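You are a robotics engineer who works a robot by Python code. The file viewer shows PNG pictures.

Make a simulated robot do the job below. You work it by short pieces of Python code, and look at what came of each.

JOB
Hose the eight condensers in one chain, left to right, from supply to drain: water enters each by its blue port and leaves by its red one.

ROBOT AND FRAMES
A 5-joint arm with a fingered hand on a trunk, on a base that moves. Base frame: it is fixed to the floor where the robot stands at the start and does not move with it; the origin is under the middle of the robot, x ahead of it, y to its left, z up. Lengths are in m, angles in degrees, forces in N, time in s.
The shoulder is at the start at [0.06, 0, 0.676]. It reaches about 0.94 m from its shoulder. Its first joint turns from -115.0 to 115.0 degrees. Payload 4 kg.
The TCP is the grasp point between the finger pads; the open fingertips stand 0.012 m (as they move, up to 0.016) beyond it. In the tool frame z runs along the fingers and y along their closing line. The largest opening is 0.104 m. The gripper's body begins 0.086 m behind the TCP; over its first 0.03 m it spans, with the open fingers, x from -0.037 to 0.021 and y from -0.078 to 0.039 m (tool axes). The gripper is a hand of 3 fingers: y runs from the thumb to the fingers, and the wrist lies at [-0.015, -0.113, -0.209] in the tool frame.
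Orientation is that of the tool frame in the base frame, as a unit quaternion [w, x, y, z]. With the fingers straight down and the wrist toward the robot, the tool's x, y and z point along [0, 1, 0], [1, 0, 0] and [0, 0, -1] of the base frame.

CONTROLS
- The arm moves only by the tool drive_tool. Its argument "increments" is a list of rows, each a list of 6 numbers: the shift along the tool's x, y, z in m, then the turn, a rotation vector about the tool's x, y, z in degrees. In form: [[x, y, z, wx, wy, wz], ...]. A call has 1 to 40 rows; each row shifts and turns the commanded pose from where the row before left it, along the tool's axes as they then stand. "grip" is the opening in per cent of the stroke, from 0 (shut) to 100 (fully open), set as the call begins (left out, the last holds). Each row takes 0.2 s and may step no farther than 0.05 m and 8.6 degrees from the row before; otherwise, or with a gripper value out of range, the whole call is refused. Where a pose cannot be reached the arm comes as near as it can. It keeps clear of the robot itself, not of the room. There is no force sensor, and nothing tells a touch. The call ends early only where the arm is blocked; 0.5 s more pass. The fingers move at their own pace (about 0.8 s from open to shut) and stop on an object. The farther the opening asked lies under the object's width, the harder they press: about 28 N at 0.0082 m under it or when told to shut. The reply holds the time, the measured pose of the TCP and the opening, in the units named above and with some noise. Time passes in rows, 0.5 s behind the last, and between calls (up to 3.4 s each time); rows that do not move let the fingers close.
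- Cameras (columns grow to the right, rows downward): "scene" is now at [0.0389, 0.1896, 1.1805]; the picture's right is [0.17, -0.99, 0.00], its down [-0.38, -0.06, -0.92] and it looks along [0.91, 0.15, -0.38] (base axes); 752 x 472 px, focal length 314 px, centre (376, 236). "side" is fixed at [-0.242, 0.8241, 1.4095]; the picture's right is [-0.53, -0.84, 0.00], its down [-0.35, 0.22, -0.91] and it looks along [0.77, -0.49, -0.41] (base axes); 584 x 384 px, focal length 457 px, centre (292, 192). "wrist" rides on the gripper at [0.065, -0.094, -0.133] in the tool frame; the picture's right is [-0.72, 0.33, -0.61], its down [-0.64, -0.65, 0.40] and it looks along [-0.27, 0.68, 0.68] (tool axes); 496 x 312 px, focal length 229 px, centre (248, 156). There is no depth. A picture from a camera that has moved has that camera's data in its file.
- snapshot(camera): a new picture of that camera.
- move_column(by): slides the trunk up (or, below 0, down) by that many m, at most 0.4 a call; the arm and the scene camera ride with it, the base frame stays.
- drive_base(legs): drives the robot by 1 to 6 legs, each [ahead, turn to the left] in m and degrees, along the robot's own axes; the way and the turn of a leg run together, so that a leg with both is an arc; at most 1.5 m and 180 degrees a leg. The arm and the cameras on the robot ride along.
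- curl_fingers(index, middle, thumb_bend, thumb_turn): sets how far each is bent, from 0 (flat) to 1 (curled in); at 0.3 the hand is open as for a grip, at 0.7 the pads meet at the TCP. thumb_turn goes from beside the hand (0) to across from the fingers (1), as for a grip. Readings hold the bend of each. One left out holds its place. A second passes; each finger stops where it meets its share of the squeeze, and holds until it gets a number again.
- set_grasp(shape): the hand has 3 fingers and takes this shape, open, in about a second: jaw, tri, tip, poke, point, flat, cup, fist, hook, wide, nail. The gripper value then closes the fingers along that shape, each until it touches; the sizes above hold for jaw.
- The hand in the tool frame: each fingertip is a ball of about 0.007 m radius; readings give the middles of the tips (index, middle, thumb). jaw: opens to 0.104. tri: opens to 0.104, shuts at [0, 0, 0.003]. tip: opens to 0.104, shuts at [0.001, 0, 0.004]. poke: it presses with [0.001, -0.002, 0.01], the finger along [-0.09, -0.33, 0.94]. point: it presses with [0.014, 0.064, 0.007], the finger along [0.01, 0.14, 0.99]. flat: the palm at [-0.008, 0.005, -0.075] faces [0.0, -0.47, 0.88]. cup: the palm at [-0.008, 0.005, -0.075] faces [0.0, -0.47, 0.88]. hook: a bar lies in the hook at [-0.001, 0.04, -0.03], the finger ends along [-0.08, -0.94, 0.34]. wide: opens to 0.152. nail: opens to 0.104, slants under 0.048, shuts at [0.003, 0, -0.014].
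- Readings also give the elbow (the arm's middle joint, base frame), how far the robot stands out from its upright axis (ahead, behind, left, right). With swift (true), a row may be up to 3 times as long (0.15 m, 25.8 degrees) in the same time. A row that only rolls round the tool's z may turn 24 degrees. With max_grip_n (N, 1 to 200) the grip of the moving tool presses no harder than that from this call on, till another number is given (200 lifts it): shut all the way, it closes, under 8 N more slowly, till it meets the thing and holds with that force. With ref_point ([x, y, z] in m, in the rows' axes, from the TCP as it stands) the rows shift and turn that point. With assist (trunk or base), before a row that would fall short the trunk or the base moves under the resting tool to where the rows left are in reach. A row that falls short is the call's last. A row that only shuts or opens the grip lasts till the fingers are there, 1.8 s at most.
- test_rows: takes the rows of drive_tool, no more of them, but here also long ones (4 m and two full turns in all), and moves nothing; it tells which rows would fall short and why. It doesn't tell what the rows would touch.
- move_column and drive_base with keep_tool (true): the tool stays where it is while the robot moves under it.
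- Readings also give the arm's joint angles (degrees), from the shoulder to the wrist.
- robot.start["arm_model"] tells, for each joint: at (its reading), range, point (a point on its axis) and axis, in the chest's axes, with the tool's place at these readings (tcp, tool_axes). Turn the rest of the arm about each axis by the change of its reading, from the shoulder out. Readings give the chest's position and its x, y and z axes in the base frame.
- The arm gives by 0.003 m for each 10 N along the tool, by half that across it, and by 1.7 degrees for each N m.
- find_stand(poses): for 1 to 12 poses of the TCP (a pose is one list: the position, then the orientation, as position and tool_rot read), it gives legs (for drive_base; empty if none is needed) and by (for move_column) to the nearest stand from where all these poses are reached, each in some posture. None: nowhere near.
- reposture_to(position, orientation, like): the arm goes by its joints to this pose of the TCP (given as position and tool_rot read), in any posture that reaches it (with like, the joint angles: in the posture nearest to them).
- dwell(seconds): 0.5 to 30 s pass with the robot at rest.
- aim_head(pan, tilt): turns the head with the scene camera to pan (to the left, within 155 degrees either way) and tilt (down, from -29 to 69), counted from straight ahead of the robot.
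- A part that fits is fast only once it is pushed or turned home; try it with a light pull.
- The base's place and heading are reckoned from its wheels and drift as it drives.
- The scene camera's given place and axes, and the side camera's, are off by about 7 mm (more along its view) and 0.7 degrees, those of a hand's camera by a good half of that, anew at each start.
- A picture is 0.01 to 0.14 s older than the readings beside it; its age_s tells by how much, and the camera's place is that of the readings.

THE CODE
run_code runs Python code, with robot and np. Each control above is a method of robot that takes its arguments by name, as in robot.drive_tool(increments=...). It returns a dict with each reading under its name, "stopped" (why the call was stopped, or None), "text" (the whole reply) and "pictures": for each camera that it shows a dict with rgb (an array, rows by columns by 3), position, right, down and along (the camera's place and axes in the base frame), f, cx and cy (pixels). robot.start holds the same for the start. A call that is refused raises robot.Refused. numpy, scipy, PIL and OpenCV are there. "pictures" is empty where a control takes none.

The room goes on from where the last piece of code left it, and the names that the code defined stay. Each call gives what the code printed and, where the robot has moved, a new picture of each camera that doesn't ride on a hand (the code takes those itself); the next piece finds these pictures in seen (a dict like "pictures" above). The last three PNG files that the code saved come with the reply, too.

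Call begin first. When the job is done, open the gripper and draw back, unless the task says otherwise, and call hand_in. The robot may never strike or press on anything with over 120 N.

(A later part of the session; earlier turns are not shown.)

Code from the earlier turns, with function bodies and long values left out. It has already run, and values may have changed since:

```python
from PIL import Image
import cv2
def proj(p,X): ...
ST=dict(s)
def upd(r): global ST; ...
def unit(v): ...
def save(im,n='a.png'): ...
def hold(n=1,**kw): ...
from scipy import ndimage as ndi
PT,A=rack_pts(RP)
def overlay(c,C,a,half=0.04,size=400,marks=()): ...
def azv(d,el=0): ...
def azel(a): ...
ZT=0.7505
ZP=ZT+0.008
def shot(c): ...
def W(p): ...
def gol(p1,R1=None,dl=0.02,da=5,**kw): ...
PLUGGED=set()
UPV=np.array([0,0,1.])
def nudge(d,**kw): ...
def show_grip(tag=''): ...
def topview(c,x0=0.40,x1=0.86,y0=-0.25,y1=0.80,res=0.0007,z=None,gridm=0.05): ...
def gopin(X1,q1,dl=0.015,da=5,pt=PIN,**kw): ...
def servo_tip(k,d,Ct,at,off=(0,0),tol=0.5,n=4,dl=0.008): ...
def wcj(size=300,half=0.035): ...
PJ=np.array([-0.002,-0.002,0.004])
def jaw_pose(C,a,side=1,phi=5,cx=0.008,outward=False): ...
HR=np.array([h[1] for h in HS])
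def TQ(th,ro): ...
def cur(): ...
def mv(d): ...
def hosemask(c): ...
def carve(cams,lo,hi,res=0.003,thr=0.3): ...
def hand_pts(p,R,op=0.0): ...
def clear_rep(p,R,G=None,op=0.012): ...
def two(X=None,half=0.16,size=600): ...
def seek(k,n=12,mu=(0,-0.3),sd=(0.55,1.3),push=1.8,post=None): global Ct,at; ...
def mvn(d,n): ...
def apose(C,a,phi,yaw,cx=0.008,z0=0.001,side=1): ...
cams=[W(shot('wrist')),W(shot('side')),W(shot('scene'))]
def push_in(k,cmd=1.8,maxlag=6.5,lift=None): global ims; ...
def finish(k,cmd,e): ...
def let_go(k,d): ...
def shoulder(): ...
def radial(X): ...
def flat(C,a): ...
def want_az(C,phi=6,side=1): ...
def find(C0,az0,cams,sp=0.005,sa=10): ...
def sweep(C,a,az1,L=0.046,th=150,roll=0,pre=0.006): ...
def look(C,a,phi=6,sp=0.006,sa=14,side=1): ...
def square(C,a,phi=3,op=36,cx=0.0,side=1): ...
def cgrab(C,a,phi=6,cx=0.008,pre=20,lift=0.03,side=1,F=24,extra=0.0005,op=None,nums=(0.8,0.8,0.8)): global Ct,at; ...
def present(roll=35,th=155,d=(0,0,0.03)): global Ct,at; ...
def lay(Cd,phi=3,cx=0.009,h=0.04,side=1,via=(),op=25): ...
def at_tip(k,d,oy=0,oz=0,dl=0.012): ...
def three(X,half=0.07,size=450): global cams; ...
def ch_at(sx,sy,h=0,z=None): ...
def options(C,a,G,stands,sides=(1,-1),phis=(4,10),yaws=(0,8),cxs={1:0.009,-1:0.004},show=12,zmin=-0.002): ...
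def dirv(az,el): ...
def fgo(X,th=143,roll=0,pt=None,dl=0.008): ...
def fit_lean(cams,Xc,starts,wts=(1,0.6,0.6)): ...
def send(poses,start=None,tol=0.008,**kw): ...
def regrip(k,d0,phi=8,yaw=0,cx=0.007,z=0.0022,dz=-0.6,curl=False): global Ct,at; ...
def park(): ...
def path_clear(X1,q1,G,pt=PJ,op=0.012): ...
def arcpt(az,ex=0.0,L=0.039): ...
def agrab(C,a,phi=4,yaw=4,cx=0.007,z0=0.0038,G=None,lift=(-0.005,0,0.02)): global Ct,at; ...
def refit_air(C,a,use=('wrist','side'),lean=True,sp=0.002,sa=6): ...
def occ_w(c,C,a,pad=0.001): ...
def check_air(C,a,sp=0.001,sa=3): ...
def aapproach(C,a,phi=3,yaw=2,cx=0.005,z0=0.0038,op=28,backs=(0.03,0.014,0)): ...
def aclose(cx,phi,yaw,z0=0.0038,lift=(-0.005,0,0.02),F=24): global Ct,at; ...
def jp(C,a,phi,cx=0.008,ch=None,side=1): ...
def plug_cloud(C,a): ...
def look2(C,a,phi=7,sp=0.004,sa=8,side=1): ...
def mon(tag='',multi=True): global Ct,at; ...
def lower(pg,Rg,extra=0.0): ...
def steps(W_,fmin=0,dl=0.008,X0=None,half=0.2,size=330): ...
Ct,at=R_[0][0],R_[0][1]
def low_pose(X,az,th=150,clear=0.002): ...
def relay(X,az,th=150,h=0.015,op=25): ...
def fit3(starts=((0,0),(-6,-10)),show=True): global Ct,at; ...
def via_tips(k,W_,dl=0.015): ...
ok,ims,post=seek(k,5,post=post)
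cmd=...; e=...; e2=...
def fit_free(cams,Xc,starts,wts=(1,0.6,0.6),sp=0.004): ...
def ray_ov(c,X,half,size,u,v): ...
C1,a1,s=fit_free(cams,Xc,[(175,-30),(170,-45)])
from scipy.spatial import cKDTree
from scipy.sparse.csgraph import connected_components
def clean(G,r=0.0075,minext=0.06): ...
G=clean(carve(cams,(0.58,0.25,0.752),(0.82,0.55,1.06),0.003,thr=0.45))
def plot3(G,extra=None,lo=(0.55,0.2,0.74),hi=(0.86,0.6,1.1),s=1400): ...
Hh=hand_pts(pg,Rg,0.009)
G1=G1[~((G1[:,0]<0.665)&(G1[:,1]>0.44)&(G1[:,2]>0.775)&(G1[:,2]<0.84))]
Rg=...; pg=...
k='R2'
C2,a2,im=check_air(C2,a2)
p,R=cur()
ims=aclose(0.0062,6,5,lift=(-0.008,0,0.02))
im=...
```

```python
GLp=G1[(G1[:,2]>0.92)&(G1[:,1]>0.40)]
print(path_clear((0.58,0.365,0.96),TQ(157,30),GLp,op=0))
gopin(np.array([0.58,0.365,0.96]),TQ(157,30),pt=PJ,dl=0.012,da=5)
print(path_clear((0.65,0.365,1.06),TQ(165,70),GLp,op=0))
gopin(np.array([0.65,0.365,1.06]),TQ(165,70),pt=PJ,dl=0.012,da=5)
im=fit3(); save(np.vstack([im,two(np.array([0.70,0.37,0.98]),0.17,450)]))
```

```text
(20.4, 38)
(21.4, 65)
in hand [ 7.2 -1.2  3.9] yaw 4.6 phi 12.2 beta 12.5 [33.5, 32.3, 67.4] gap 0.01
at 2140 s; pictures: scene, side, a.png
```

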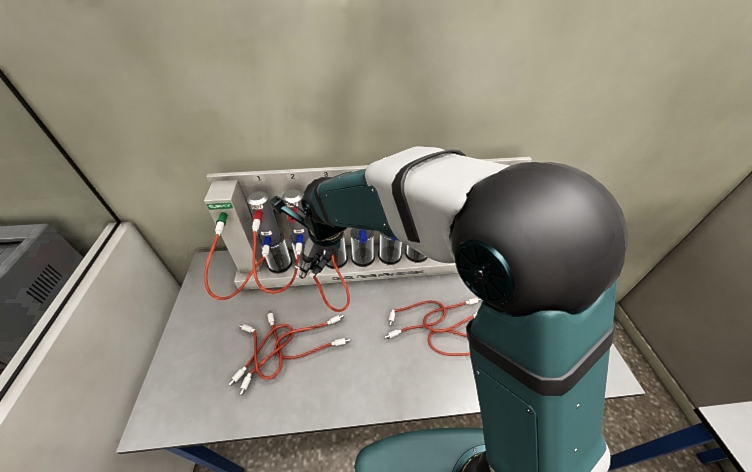

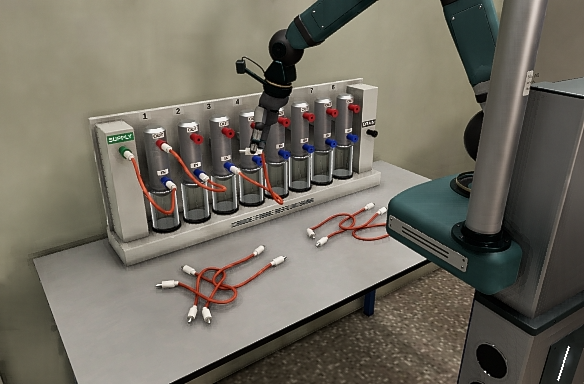

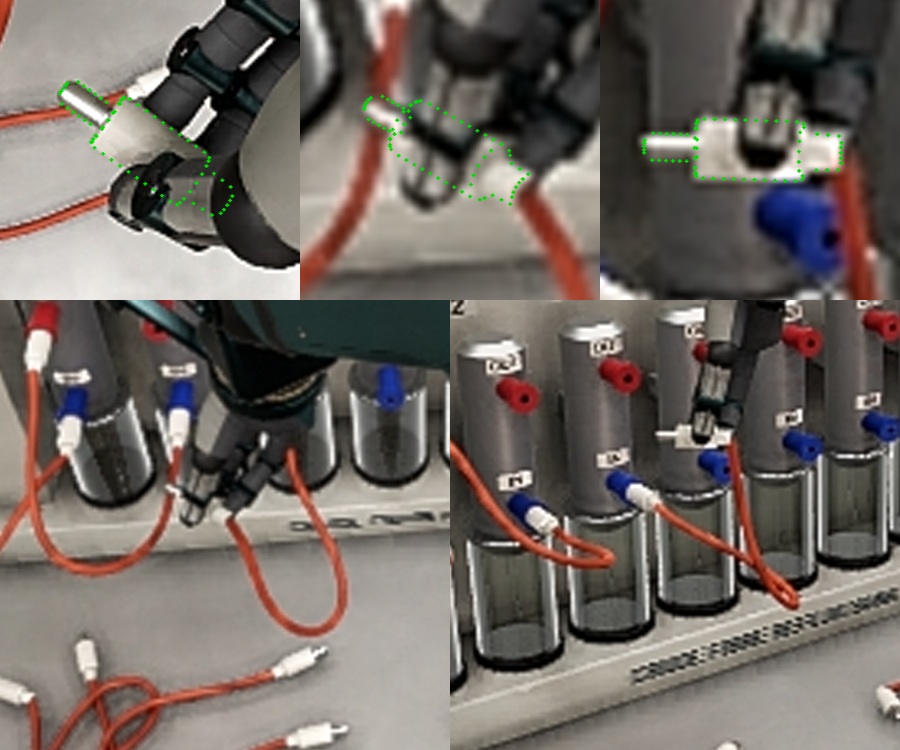

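```python
def insert(k,n=8,mu=(0,-1.3),sd=(0.55,1.3)):
    global ims,cmd,e,e2,post
    servo_tip(k,0.007,Ct,at,n=0)
    ok,ims,post=seek(k,n,mu=mu,sd=sd); print('entered',ok); done=False
    if ok:
        cmd,e,e2=push_in(k); done=e[0]>13.0 and ST['finger_gap']>0.003
    im=np.hstack((ims*3)[-3:])
    if done:
        dep,im2=finish(k,cmd,e); print('seat',dep); im=np.hstack([im,cv2.resize(im2,(600,300))])
        if dep>13.3: PLUGGED.add(k)
    return done,im
via_tips(k,[(0.05,-0.005,0.004),(0.014,0,0)],dl=0.012)
done,im=insert(k); save(im); print(PLUGGED)
```

```text
peck (np.float64(0.0), np.float64(-1.4)) from [-3.7 -0.3 -1.3] rigid [ 1.9 -0.2 -1. ] seen [ 1.8 -0.9 -1. ] [-0.7 -0.8] 26.9 0.01
entered True
start rigid [ 1.9 -0.2 -1. ] seen [ 1.9 -0.8 -1.1] [-0.6 -1. ] 29.0 0.01
cmd 4.3 rigid [ 3.1 -0.2 -1.3] seen [ 3.  -1.  -1.4] [-0.8 -1.1] 29.4 0.01
cmd 6.8 rigid [ 6.  -0.5 -0.4] seen [ 6.1  0.1 -0.5] [ 1.6 -1.1] 31.6 0.01
cmd 9.3 rigid [ 7.2 -0.5 -0.5] seen [ 7.7 -0.2 -0.1] [ 1.4 -0.1] 30.5 0.0099
cmd 11.3 rigid [ 7.9 -0.6 -0.6] seen [ 7.6 -0.1 -0.2] [ 1.3 -0.6] 32.3 0.0099
cmd 13.3 rigid [ 9.1 -0.7 -1.1] seen [ 8.5 -0.6 -1.2] [ 0.9 -1. ] 29.0 0.0099
cmd 15.3 rigid [10.  -0.4 -1.2] seen [ 9.1 -0.2 -1.7] [ 1.3 -1.7] 26.2 0.0099
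cmd 17.3 rigid [13.5 -0.5 -1. ] seen [13.2  0.  -1.3] [ 1.6 -1.2] 29.9 0.0099
cmd 19.3 rigid [13.6 -0.4 -1. ] seen [13.3  0.1 -1.1] [ 1.3 -1.1] 30.3 0.0099
relaxed rigid [13.2 -0.5 -0.9] seen [14.  -0.1 -1. ] [ 1.1 -0.6] 25.8 0.0099
pull rigid [12.8 -0.5 -0.9] seen [12.7  0.1 -1.2] [ 1.7 -1.2] 26.1 0.0099
R2 tip [13.6  0.6 -0. ] ang [1.4 0.2] [36.0]
seat 13.587844056813354
{'B3', 'B2', 'R1', 'S', 'B1', 'R2'}
at 2157 s; pictures: scene, side, a.png
```

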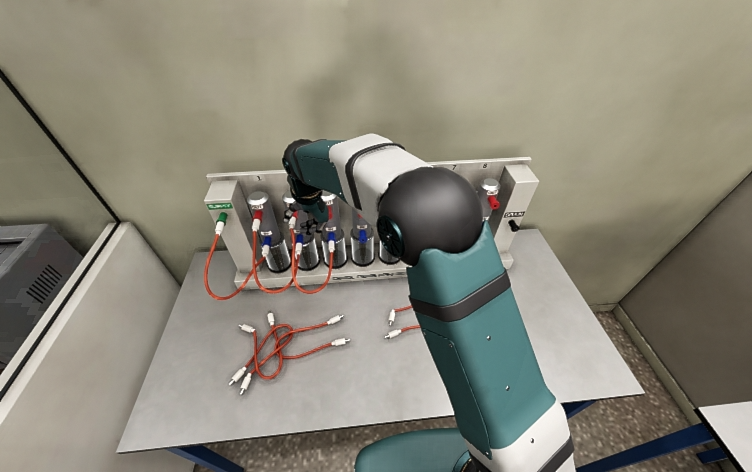

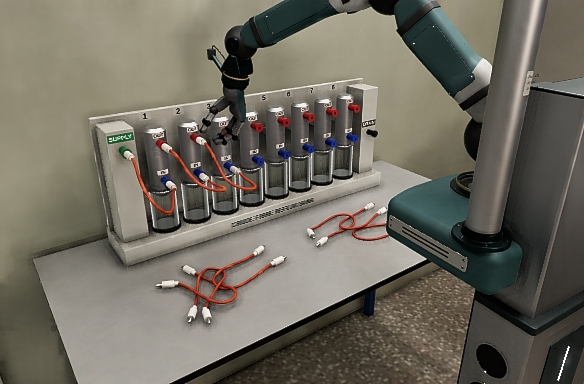

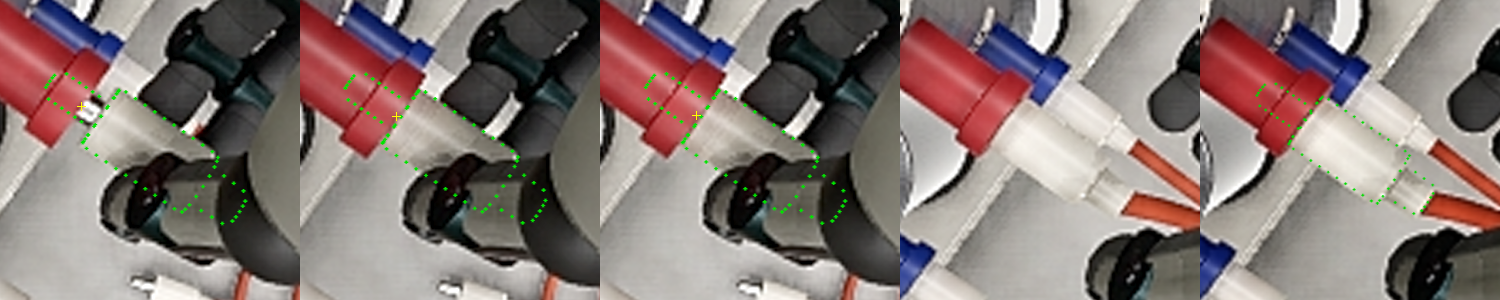

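```python
mvn([-20,-5,40],4)
gopin(np.array([0.62,0.34,1.13]),TQ(165,60),pt=PJ,dl=0.025,da=7)
gopin(np.array([0.52,0.33,0.98]),TQ(160,-5),pt=PJ,dl=0.025,da=8); hold(1)
cw=W(shot('wrist')); t1=topview(cw,0.48,0.78,0.27,0.66,res=0.0005)
gopin(np.array([0.58,0.05,1.05]),TQ(165,0),pt=PJ,dl=0.03,da=8); hold(1)
cs_=W(shot('scene')); cd_=W(shot('side')); cw2=W(shot('wrist'))
save(np.hstack([t1,topview(cs_,0.48,0.78,0.27,0.66,res=0.0005)]))
X0=np.array([0.72,0.45,0.97]); save(np.hstack([overlay(c,X0,None,0.2,500) for c in (cs_,cd_,cw2)]),'b.png')
```

```text
at 2168 s; pictures: scene, side, a.png, b.png
```

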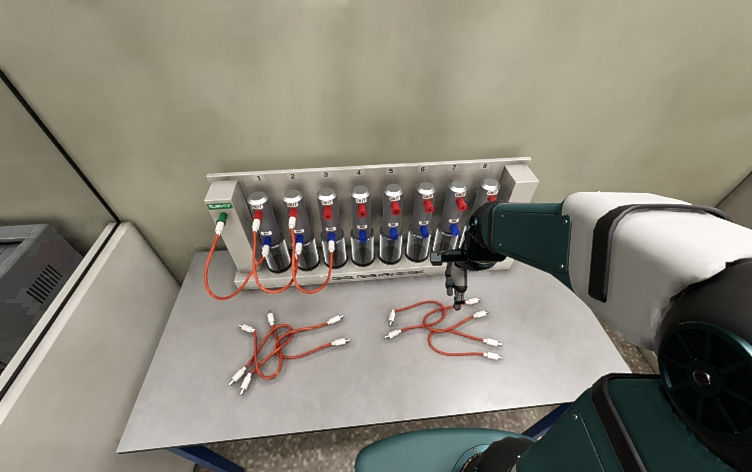

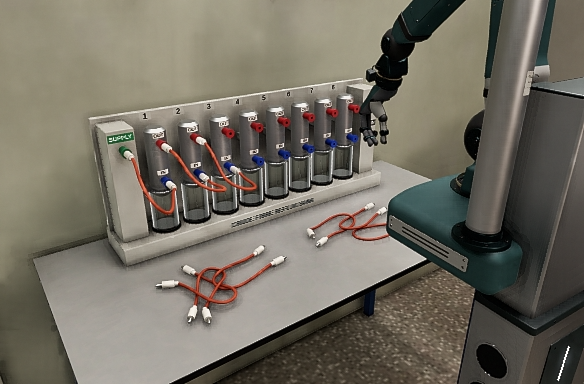

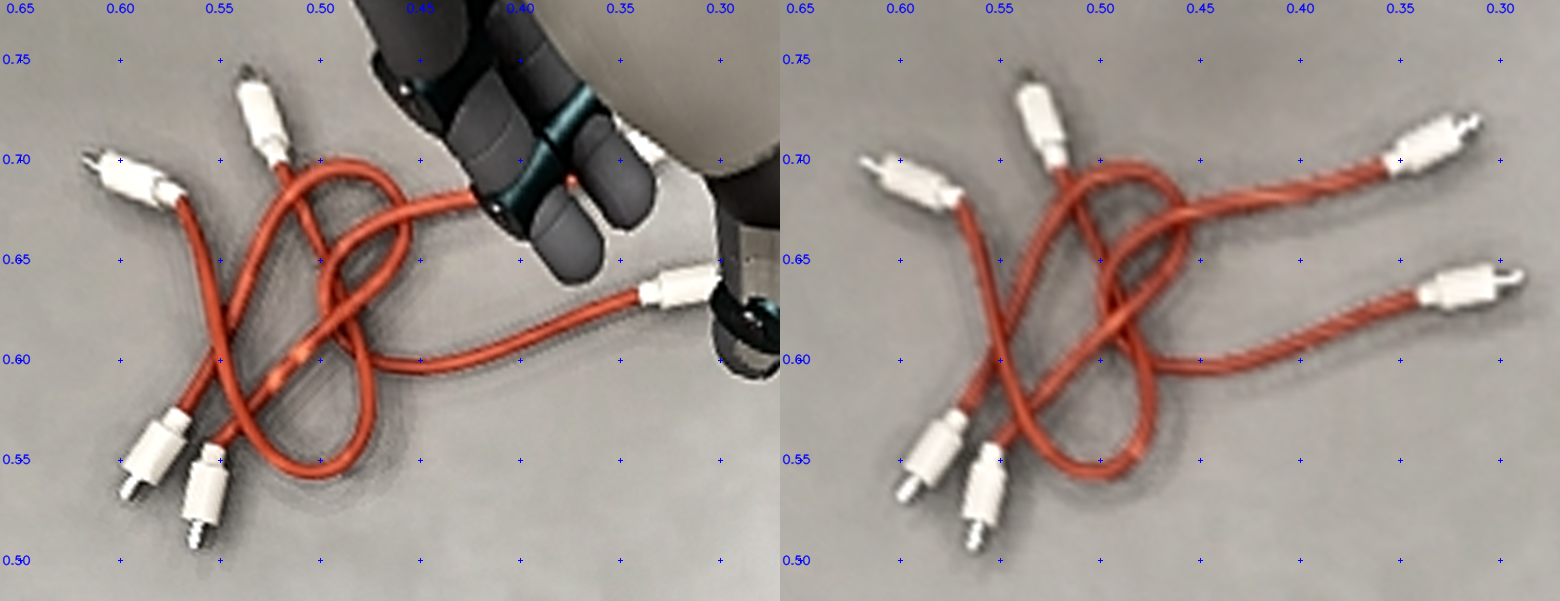

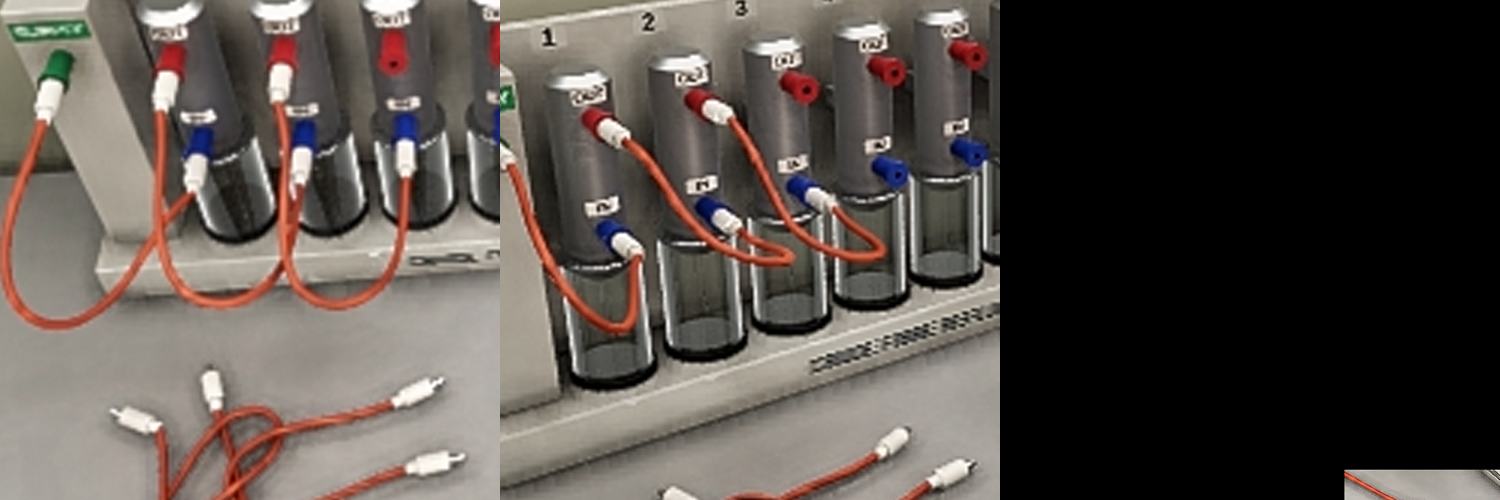

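```python
from scipy.interpolate import CubicSpline
_t=np.array([(0.797,0.517,1.05),(0.72,0.52,1.018),(0.655,0.485,0.99),(0.638,0.452,0.975),(0.665,0.425,0.955),(0.72,0.42,0.943),(0.803,0.425,0.95)])
LOOP=CubicSpline(np.arange(7),_t)(np.linspace(0,6,60))
def loops():
    out=[]
    for i in range(0,9):
        r='S' if i==0 else 'R%d'%i
        if r in PLUGGED: out.append(LOOP+(PT['B2']-PT['B1'])*(i-1))
    return np.vstack(out)
ims_=[overlay(c,X0,None,0.2,500,marks=list(loops()[::4])) for c in (cs_,cd_)]
C,a=find([0.706,0.332],-65,[cs_,cd_]); C,a=flat(C,a)
d,pg,Rg,qg=jaw_pose(C,a,-1,4,0.004); print(d,qg.round(0),clear_rep(pg,Rg,loops()))
hold(1,grip=24); gopin(np.array([0.66,0.25,0.86]),TQ(145,0),pt=PJ,dl=0.025,da=7)
C,a,im,s,cw=look2(C,a,phi=4,side=-1); save(np.hstack(ims_+[cv2.resize(im,(500,500))]))
```

```text
plug [0.7081 0.3352 0.7589] [-61.6  -1.9] [61.5, 49.3]
7.6468447151460115 [-31.  56. 111. -24.  -7.] table 0 rack 88 hose 17
look [0.7092 0.3348 0.7585] az -62.3 [69.2] yaw off 8.7
at 2173 s; pictures: scene, side, a.png
```

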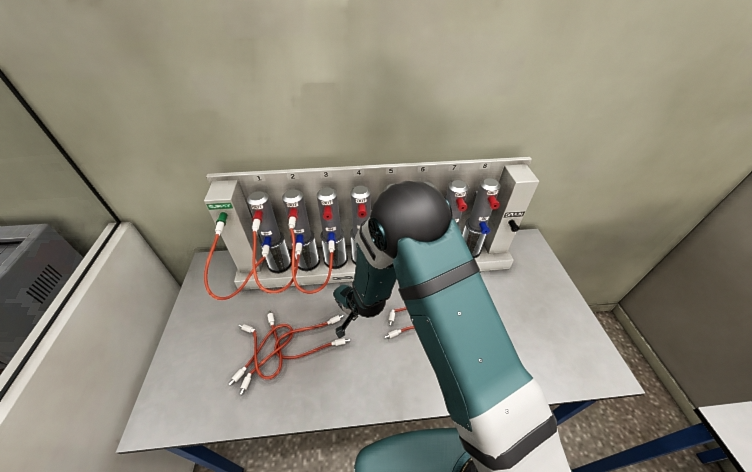

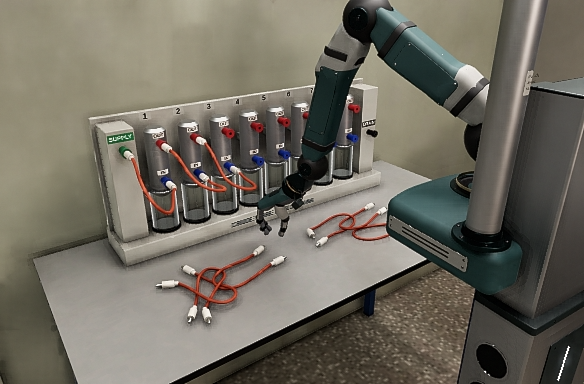

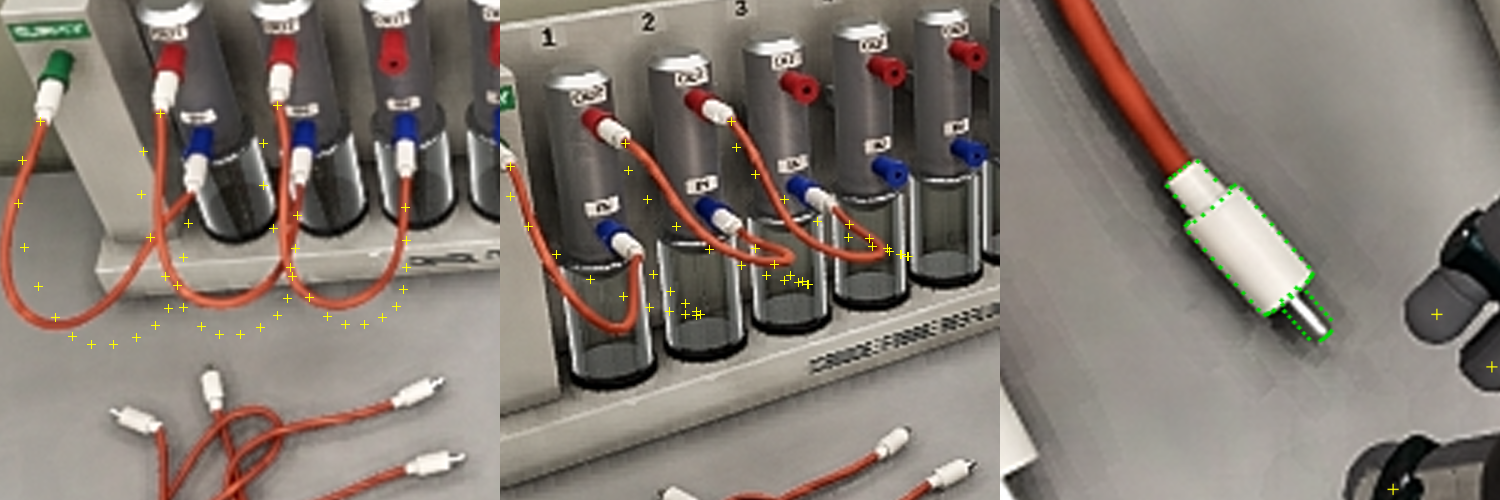

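```python
def steps2(W_,dl=0.01,X0=None,half=0.2,size=330,wr=True):
    ims=[]
    for X,th,ro in W_:
        gopin(np.array(X,float),TQ(th,ro),pt=PJ,dl=dl,da=5); T=np.array(ST['fingertips'])*1000
        print(np.round(X,3),'gap',ST['finger_gap'],T[:,1:].round(0).tolist())
        X1=np.array(X0 if X0 is not None else X,float)
        col=[overlay(W(shot(n)),X1,None,half,size) for n in ('scene','side')]
        if wr: col.append(cv2.resize(shot('wrist')['rgb'][:,:330],(size,int(312*size/330))))
        ims.append(np.vstack(col))
        if ST['finger_gap']<0.003: print('STOP'); break
    return np.hstack(ims)
pg,Rg,ims=cgrab(C,a,phi=4,cx=0.004,pre=22,op=25,lift=0.012,side=-1)
im=steps2([((0.685,0.37,0.80),141,-5),((0.655,0.42,0.825),141,0),((0.62,0.48,0.845),144,3),((0.585,0.54,0.865),148,6)],X0=(0.61,0.50,0.80),half=0.17)
save(im)
```

```text
yaw off 8.3 [-31.  56. 111. -24.  -7.] table 0 rack 87
down [ 0.3 -0.4  0.2] tips [7.1 8.8 9.4]
curl gap 0.0109 [[9.3, 15.0, 5.1], [-13.9, 8.9, 0.3], [3.1, -10.7, 1.9]] [0.64, 0.71, 0.67, 1.0]
up gap 0.0109 [[9.3, 15.0, 5.1], [-14.2, 8.6, 0.5], [3.1, -10.7, 1.9]] [0.64, 0.71, 0.67, 1.0]
[0.685 0.37  0.8  ] gap 0.0109 [[15.0, 5.0], [8.0, -1.0], [-10.0, 2.0]]
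[0.655 0.42  0.825] gap 0.0109 [[16.0, 5.0], [8.0, -1.0], [-10.0, 2.0]]
[0.62  0.48  0.845] gap 0.0104 [[16.0, 5.0], [8.0, -1.0], [-10.0, 2.0]]
[0.585 0.54  0.865] gap 0.0101 [[16.0, 5.0], [8.0, -1.0], [-9.0, 2.0]]
at 2190 s; pictures: scene, side, a.png
```

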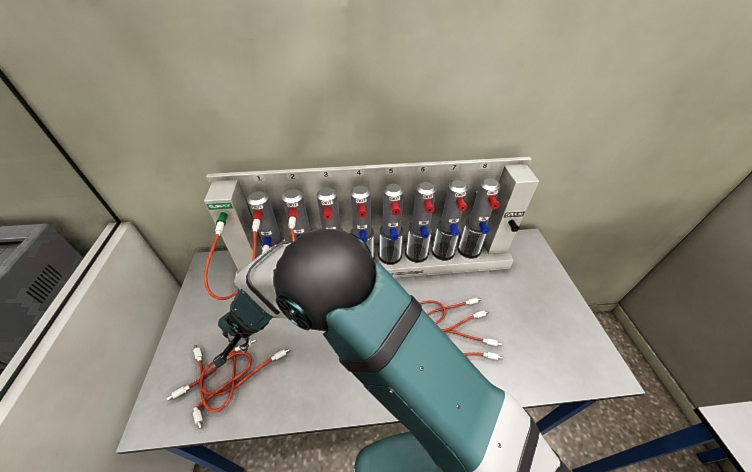

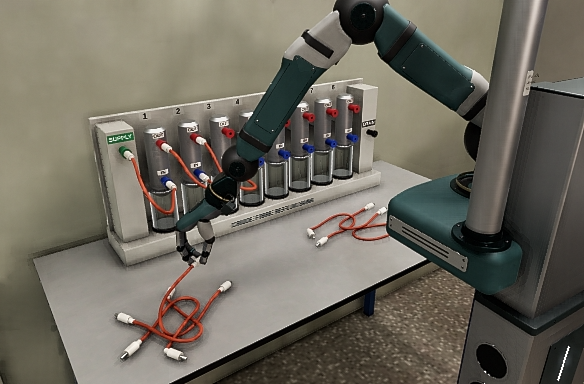

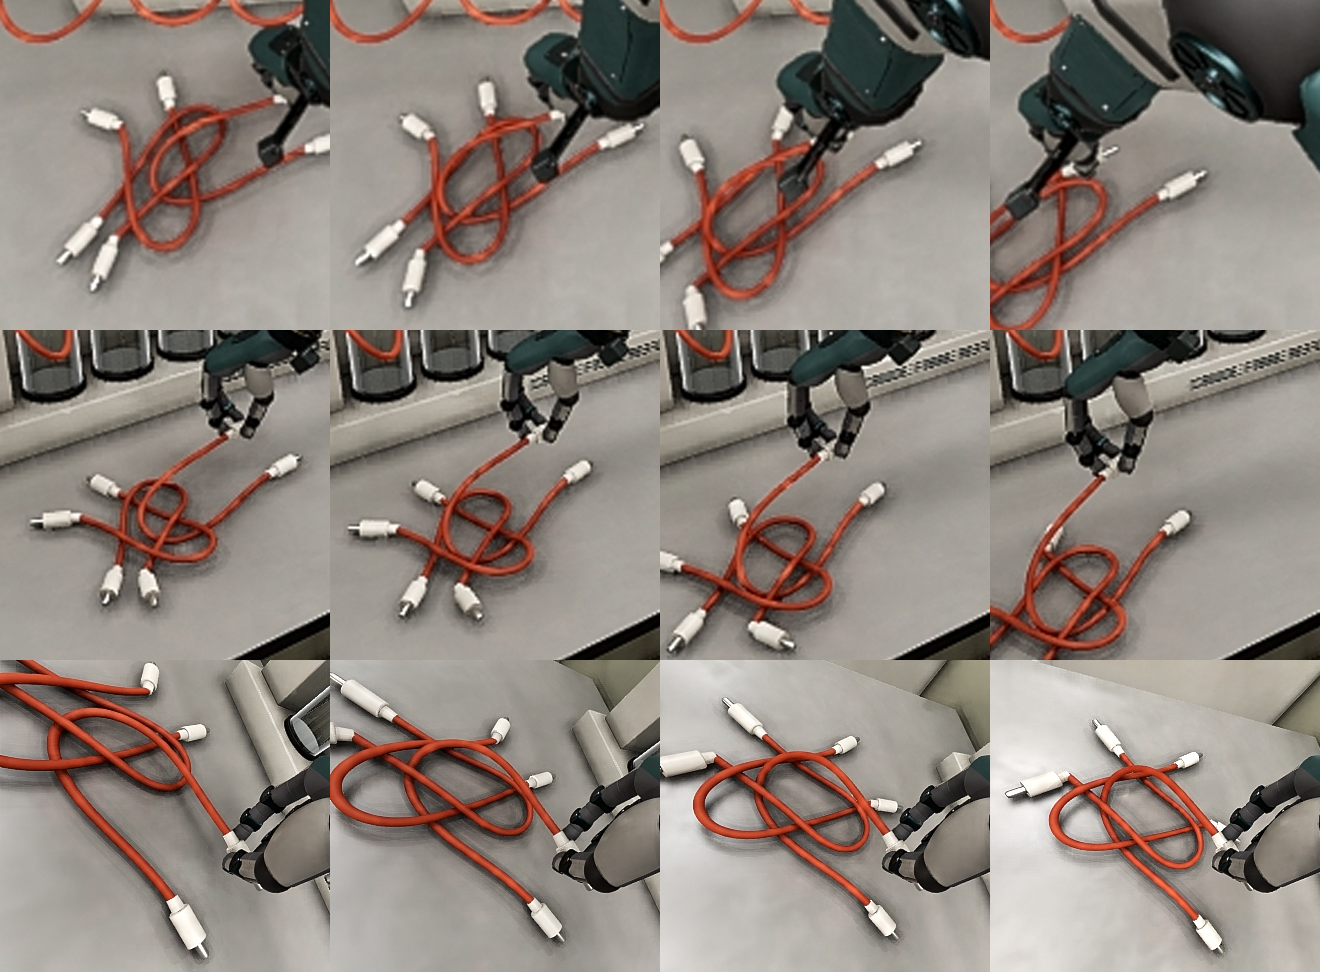

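```python
im=steps2([((0.61,0.47,0.83),143,0),((0.635,0.39,0.80),142,-4),((0.655,0.31,0.785),142,-4)],X0=(0.58,0.50,0.78),half=0.2)
save(im)
```

```text
[0.61 0.47 0.83] gap 0.0 [[11.0, 2.0], [-4.0, -8.0], [5.0, -4.0]]
STOP
at 2197 s; pictures: scene, side, a.png
```

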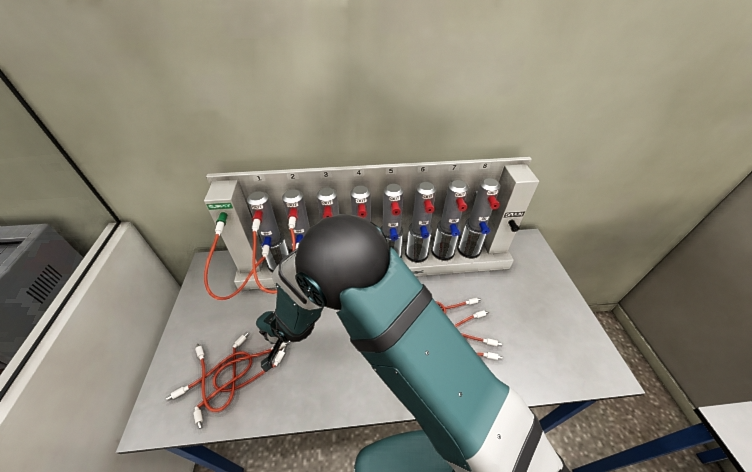

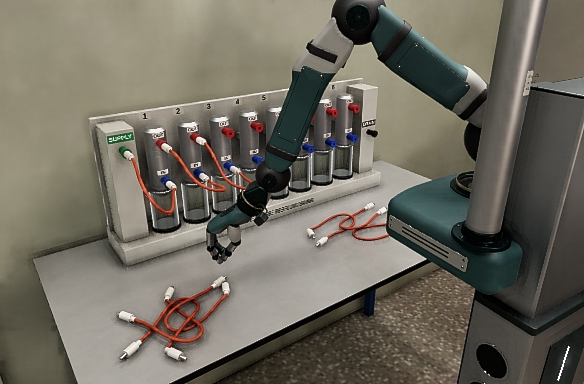

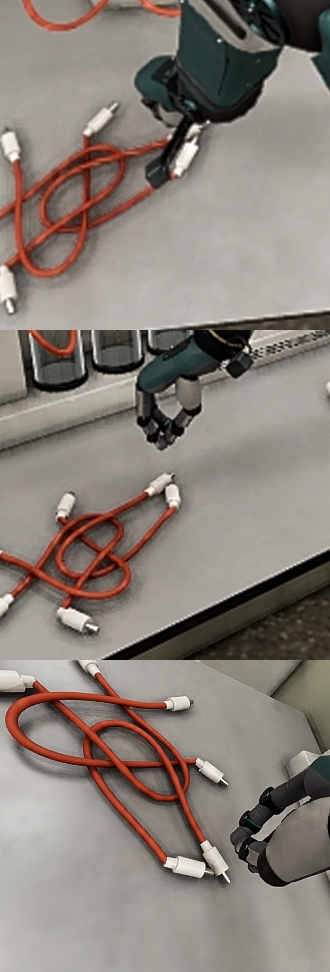

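```python
upd(robot.set_grasp(shape='jaw')); hold(1,grip=22)
gopin(np.array([0.56,0.49,0.86]),TQ(160,-10),pt=PJ,dl=0.02,da=7); hold(1); w1=W(shot('wrist'))
gopin(np.array([0.50,0.52,0.84]),TQ(150,10),pt=PJ,dl=0.02,da=7); hold(1); w2=W(shot('wrist'))
gopin(np.array([0.55,0.33,0.92]),TQ(160,0),pt=PJ,dl=0.025,da=7); hold(1); w3=W(shot('wrist')); cs_=W(shot('scene')); cd_=W(shot('side'))
save(np.hstack([topview(c,0.40,0.70,0.40,0.76,res=0.0005,gridm=0.02,z=ZT+0.008) for c in (w1,cs_)]))
Image.fromarray(np.hstack([w1['rgb'],w2['rgb']])).resize((1488,468)).save('w.png')
```

```text
at 2208 s; pictures: scene, side, a.png, w.png
```

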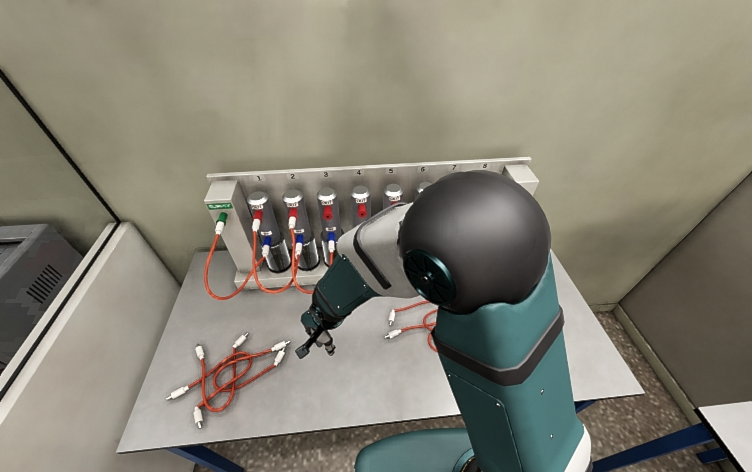

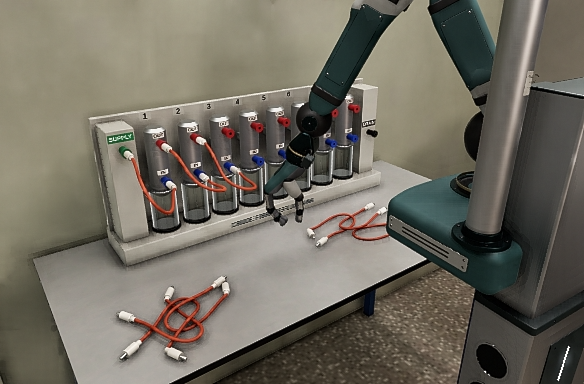

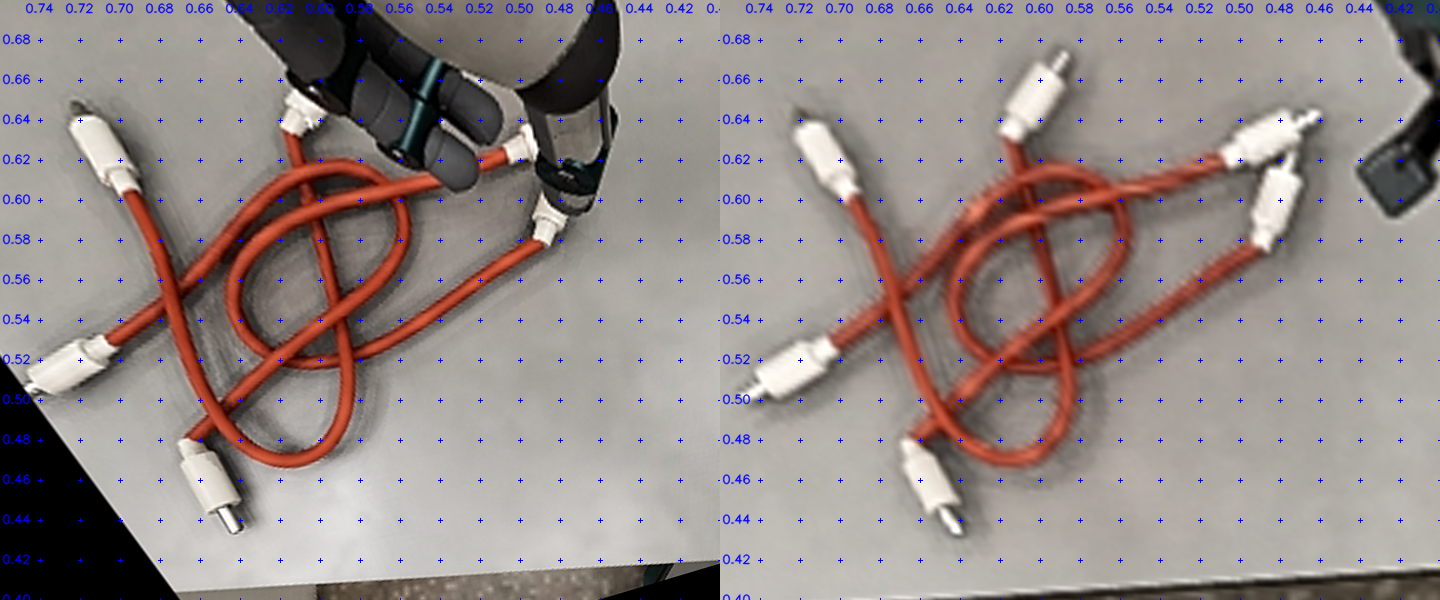

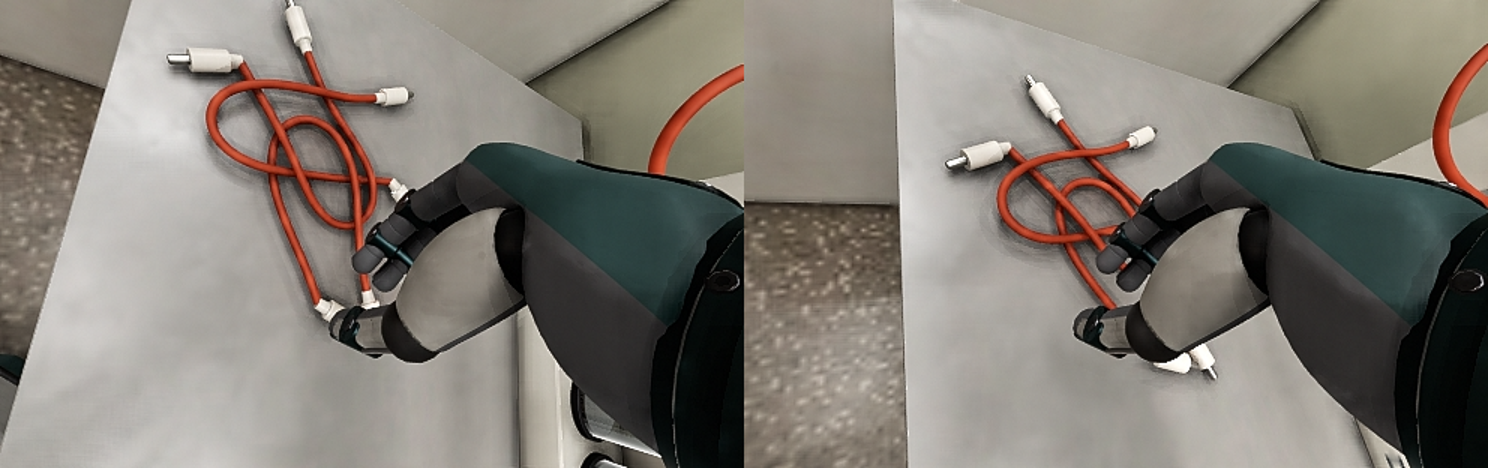

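```python
def ridge(c):
    if 'rid' not in c:
        m=cv2.resize(hosemask(c).astype(np.float32),None,fx=4,fy=4,interpolation=cv2.INTER_CUBIC)>0.5
        c['rid']=ndi.gaussian_filter(ndi.distance_transform_edt(m)/4,2)
    return c['rid']
def hose3d(cams,pts,zr=(0.002,0.035),w=0.007,wts=None):
    pts=np.array(pts,float); out=[]; T=np.gradient(pts,axis=0); wts=wts or [1]*len(cams)
    for X,t in zip(pts,T):
        n=unit([-t[1],t[0],0]); S,Z=np.meshgrid(np.arange(-w,w,0.0004),np.arange(zr[0],zr[1],0.0004),indexing='ij')
        P=np.array([X[0],X[1],ZT])+S[...,None]*n+Z[...,None]*UPV; sc=0
        for c,wt in zip(cams,wts):
            uv=proj(c,P)*4-0.5; mm=np.linalg.norm(P[0,0]-c['position'])/c['f']*1000
            sc=sc+wt*np.minimum(ndi.map_coordinates(ridge(c),[uv[...,1],uv[...,0]],order=1)*mm,4.2)
        j=np.unravel_index(np.argmax(ndi.gaussian_filter(sc,1.5)),sc.shape); out.append([*P[j],sc[j]/sum(wts)])
    return np.array(out)
pts=[(0.53,0.587),(0.51,0.586),(0.495,0.587),(0.482,0.591),(0.473,0.60),(0.47,0.615),(0.474,0.63),(0.485,0.643),(0.50,0.655),(0.525,0.665)]
H3=hose3d([w1,w2,w3,cs_,cd_],pts,wts=[1,1,0.7,0.5,0.7]); print(np.c_[H3[:,:2],(H3[:,2]-ZT)*1000,H3[:,3]].round(4))
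save(np.hstack([overlay(c,H3[4,:3],None,0.06,350,marks=list(H3[:,:3])) for c in (w1,w2,cs_,cd_)]))
```

```text
[[ 0.5303  0.5804 32.8     3.7315]
 [ 0.51    0.5838 13.6     3.8061]
 [ 0.4947  0.5852 13.6     3.4519]
 [ 0.4817  0.5905 14.      3.4328]
 [ 0.4732  0.6001 12.8     3.4677]
 [ 0.4694  0.615  14.8     3.7091]
 [ 0.4749  0.6295 15.2     3.1017]
 [ 0.4899  0.638  26.8     3.4462]
 [ 0.502   0.6513 16.8     2.9544]
 [ 0.5261  0.6622 15.6     2.9728]]
at 2208 s; pictures: a.png
```

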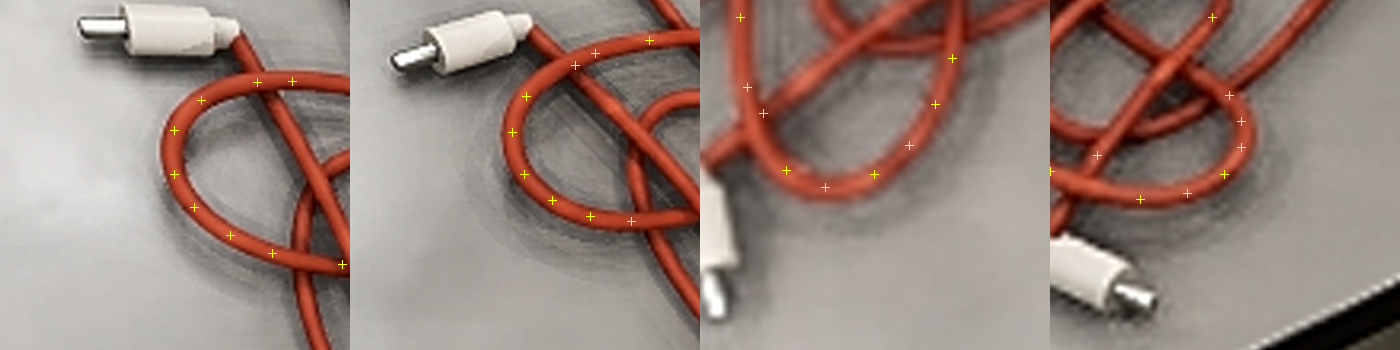

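```python
def ring_pose(X,phi=2):
    X=np.array([X[0],X[1],ZP]); az,q=want_az(X,phi); d,pg,Rg,qg=jaw_pose(X,azv(az),1,phi,0.0); return az,pg,Rg,qg
Xh=np.array([0.4785,0.5935]); az,pg,Rg,qg=ring_pose(Xh); print(az,qg.round(0))
hold(1,grip=19)
gopin(pg+Rg@PJ+[0,0,0.05],qg,pt=PJ,dl=0.025,da=7); gol(pg+[0,0,0.025],Rg); hold(1)
c=W(shot('wrist')); i0=overlay(c,np.array([*Xh,ZT+0.014]),None,0.05,400,marks=list(H3[1:7,:3]))
lower(pg,Rg,0.0005); i1=cv2.resize(wcj(),(400,400)); s1=overlay(W(shot('side')),pg,None,0.05,400)
hold(1,grip=0,max_grip_n=20); hold(1); show_grip('shut'); i2=cv2.resize(wcj(),(400,400))
gol(pg+[0.003,0,0.025],Rg,dl=0.008); show_grip('up'); i3=cv2.resize(wcj(),(400,400)); s2=overlay(W(shot('side')),pg,None,0.05,400)
save(np.vstack([np.hstack([i0,i1,s1]),np.hstack([i2,i3,s2])]))
```

```text
152.28235635084104 [-66.  59. 101. -18.   3.]
down [ 0.2  0.2 -0.2] tips [7.9 8.  8.2]
shut gap 0.0 [[5.9, 2.9, 3.8], [-11.6, 3.9, 4.2], [-0.2, -10.7, 3.8]] [0.7, 0.71, 0.7, 1.0]
up gap 0.0 [[5.9, 2.9, 3.8], [-11.6, 3.9, 4.2], [-0.2, -10.7, 3.8]] [0.7, 0.71, 0.7, 1.0]
at 2219 s; pictures: scene, side, a.png
```

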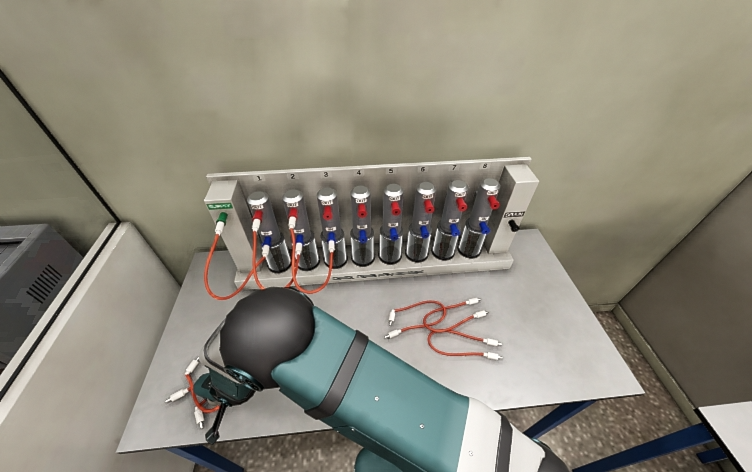

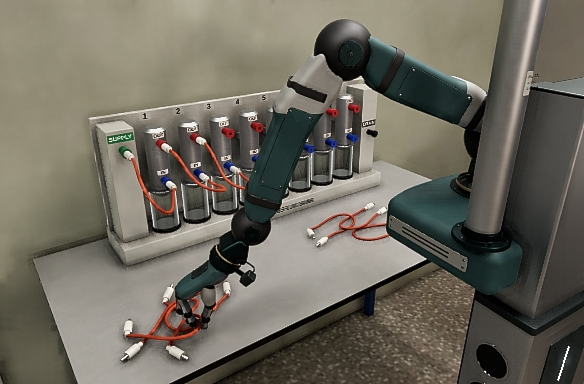

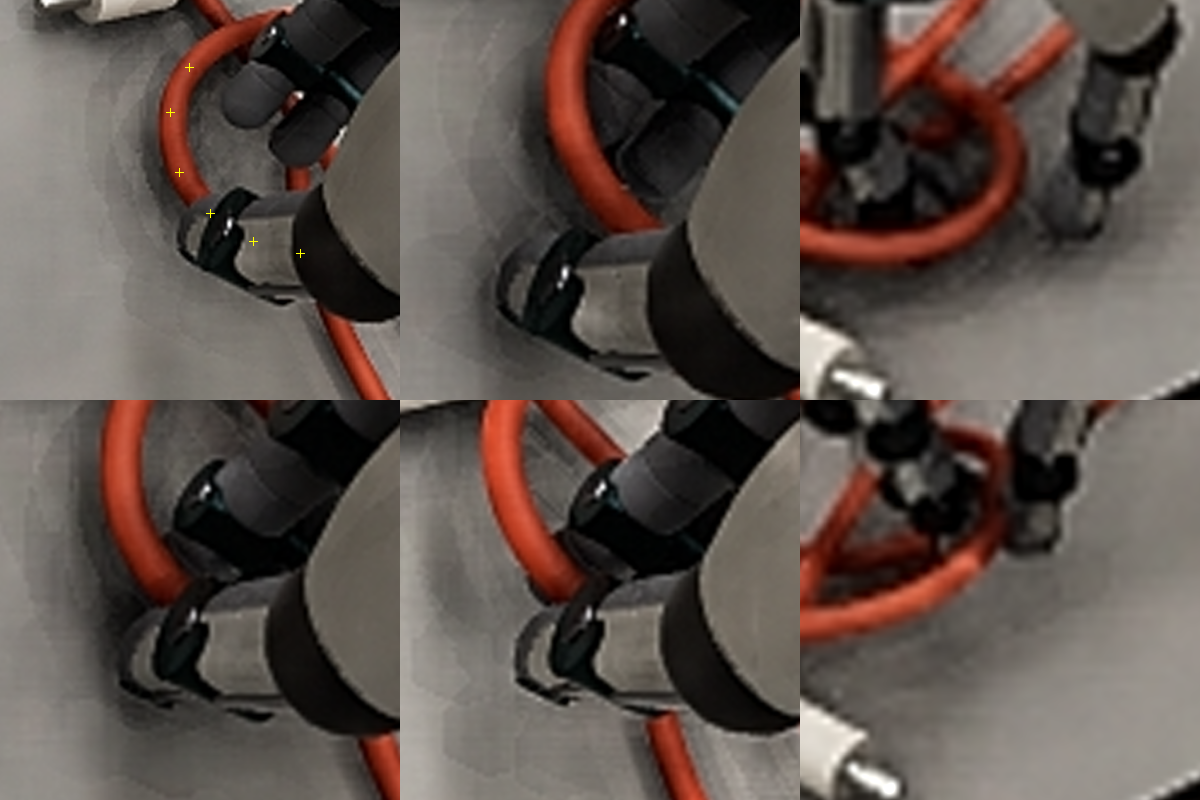

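```python
def steps3(W_,dl=0.01,X0=None,half=0.2,size=330,cams=('scene','side')):
    ims=[]
    for X,th,ro in W_:
        gopin(np.array(X,float),TQ(th,ro),pt=PJ,dl=dl,da=6); X1=np.array(X0 if X0 is not None else X,float)
        ims.append(np.vstack([overlay(W(shot(n)),X1,None,half,size) for n in cams]))
    return np.hstack(ims)
im=steps3([((0.495,0.595,0.825),145,5),((0.52,0.59,0.875),150,15),((0.54,0.585,0.92),155,25),((0.55,0.58,0.96),160,30)],X0=(0.55,0.60,0.84),half=0.17,size=360,cams=('side',))
save(im); show_grip()
```

```text
gap 0.0 [[5.9, 2.9, 3.8], [-11.1, 2.5, 3.9], [-0.7, -9.5, 4.3]] [0.7, 0.71, 0.7, 1.0]
at 2235 s; pictures: scene, side, a.png
```

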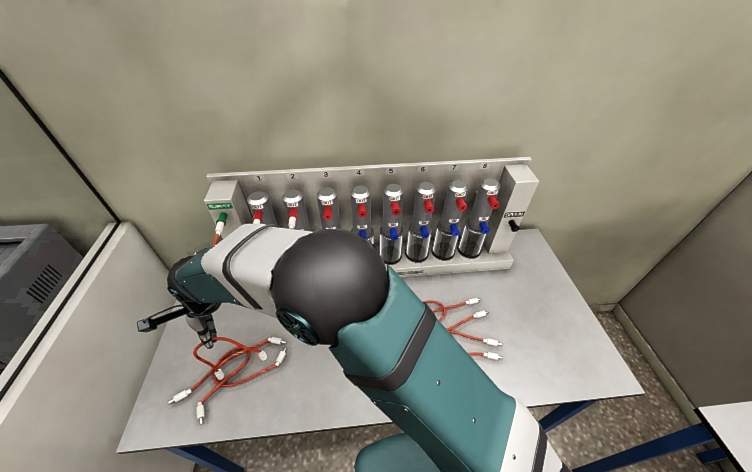

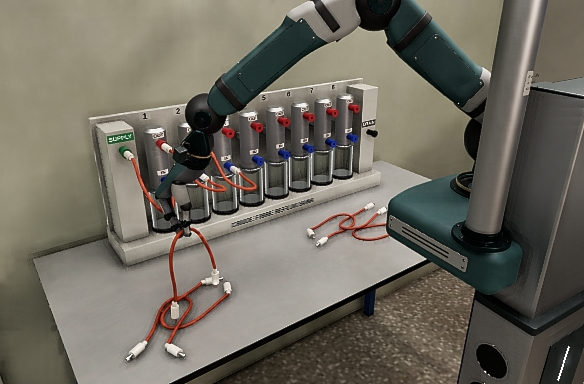

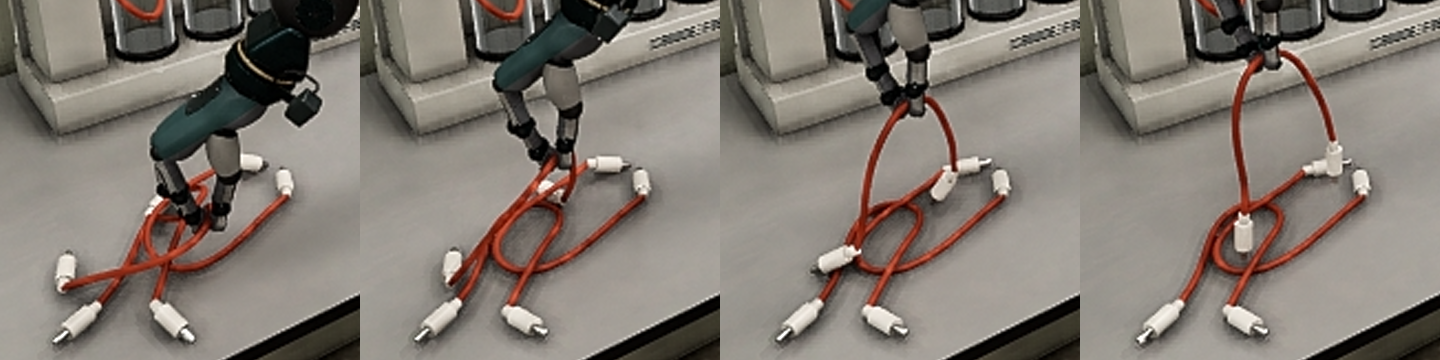

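```python
im=steps3([((0.53,0.52,1.02),168,55),((0.53,0.425,1.02),178,105)],X0=(0.55,0.45,0.88),half=0.2,size=450,dl=0.012)
save(im); show_grip(); print(azel(cur()[1][:,0]))
```

```text
gap 0.0 [[5.9, 2.9, 3.8], [-11.1, 2.5, 3.9], [-1.7, -8.5, 4.7]] [0.7, 0.71, 0.7, 1.0]
[33.9  1.9]
at 2244 s; pictures: scene, side, a.png
```

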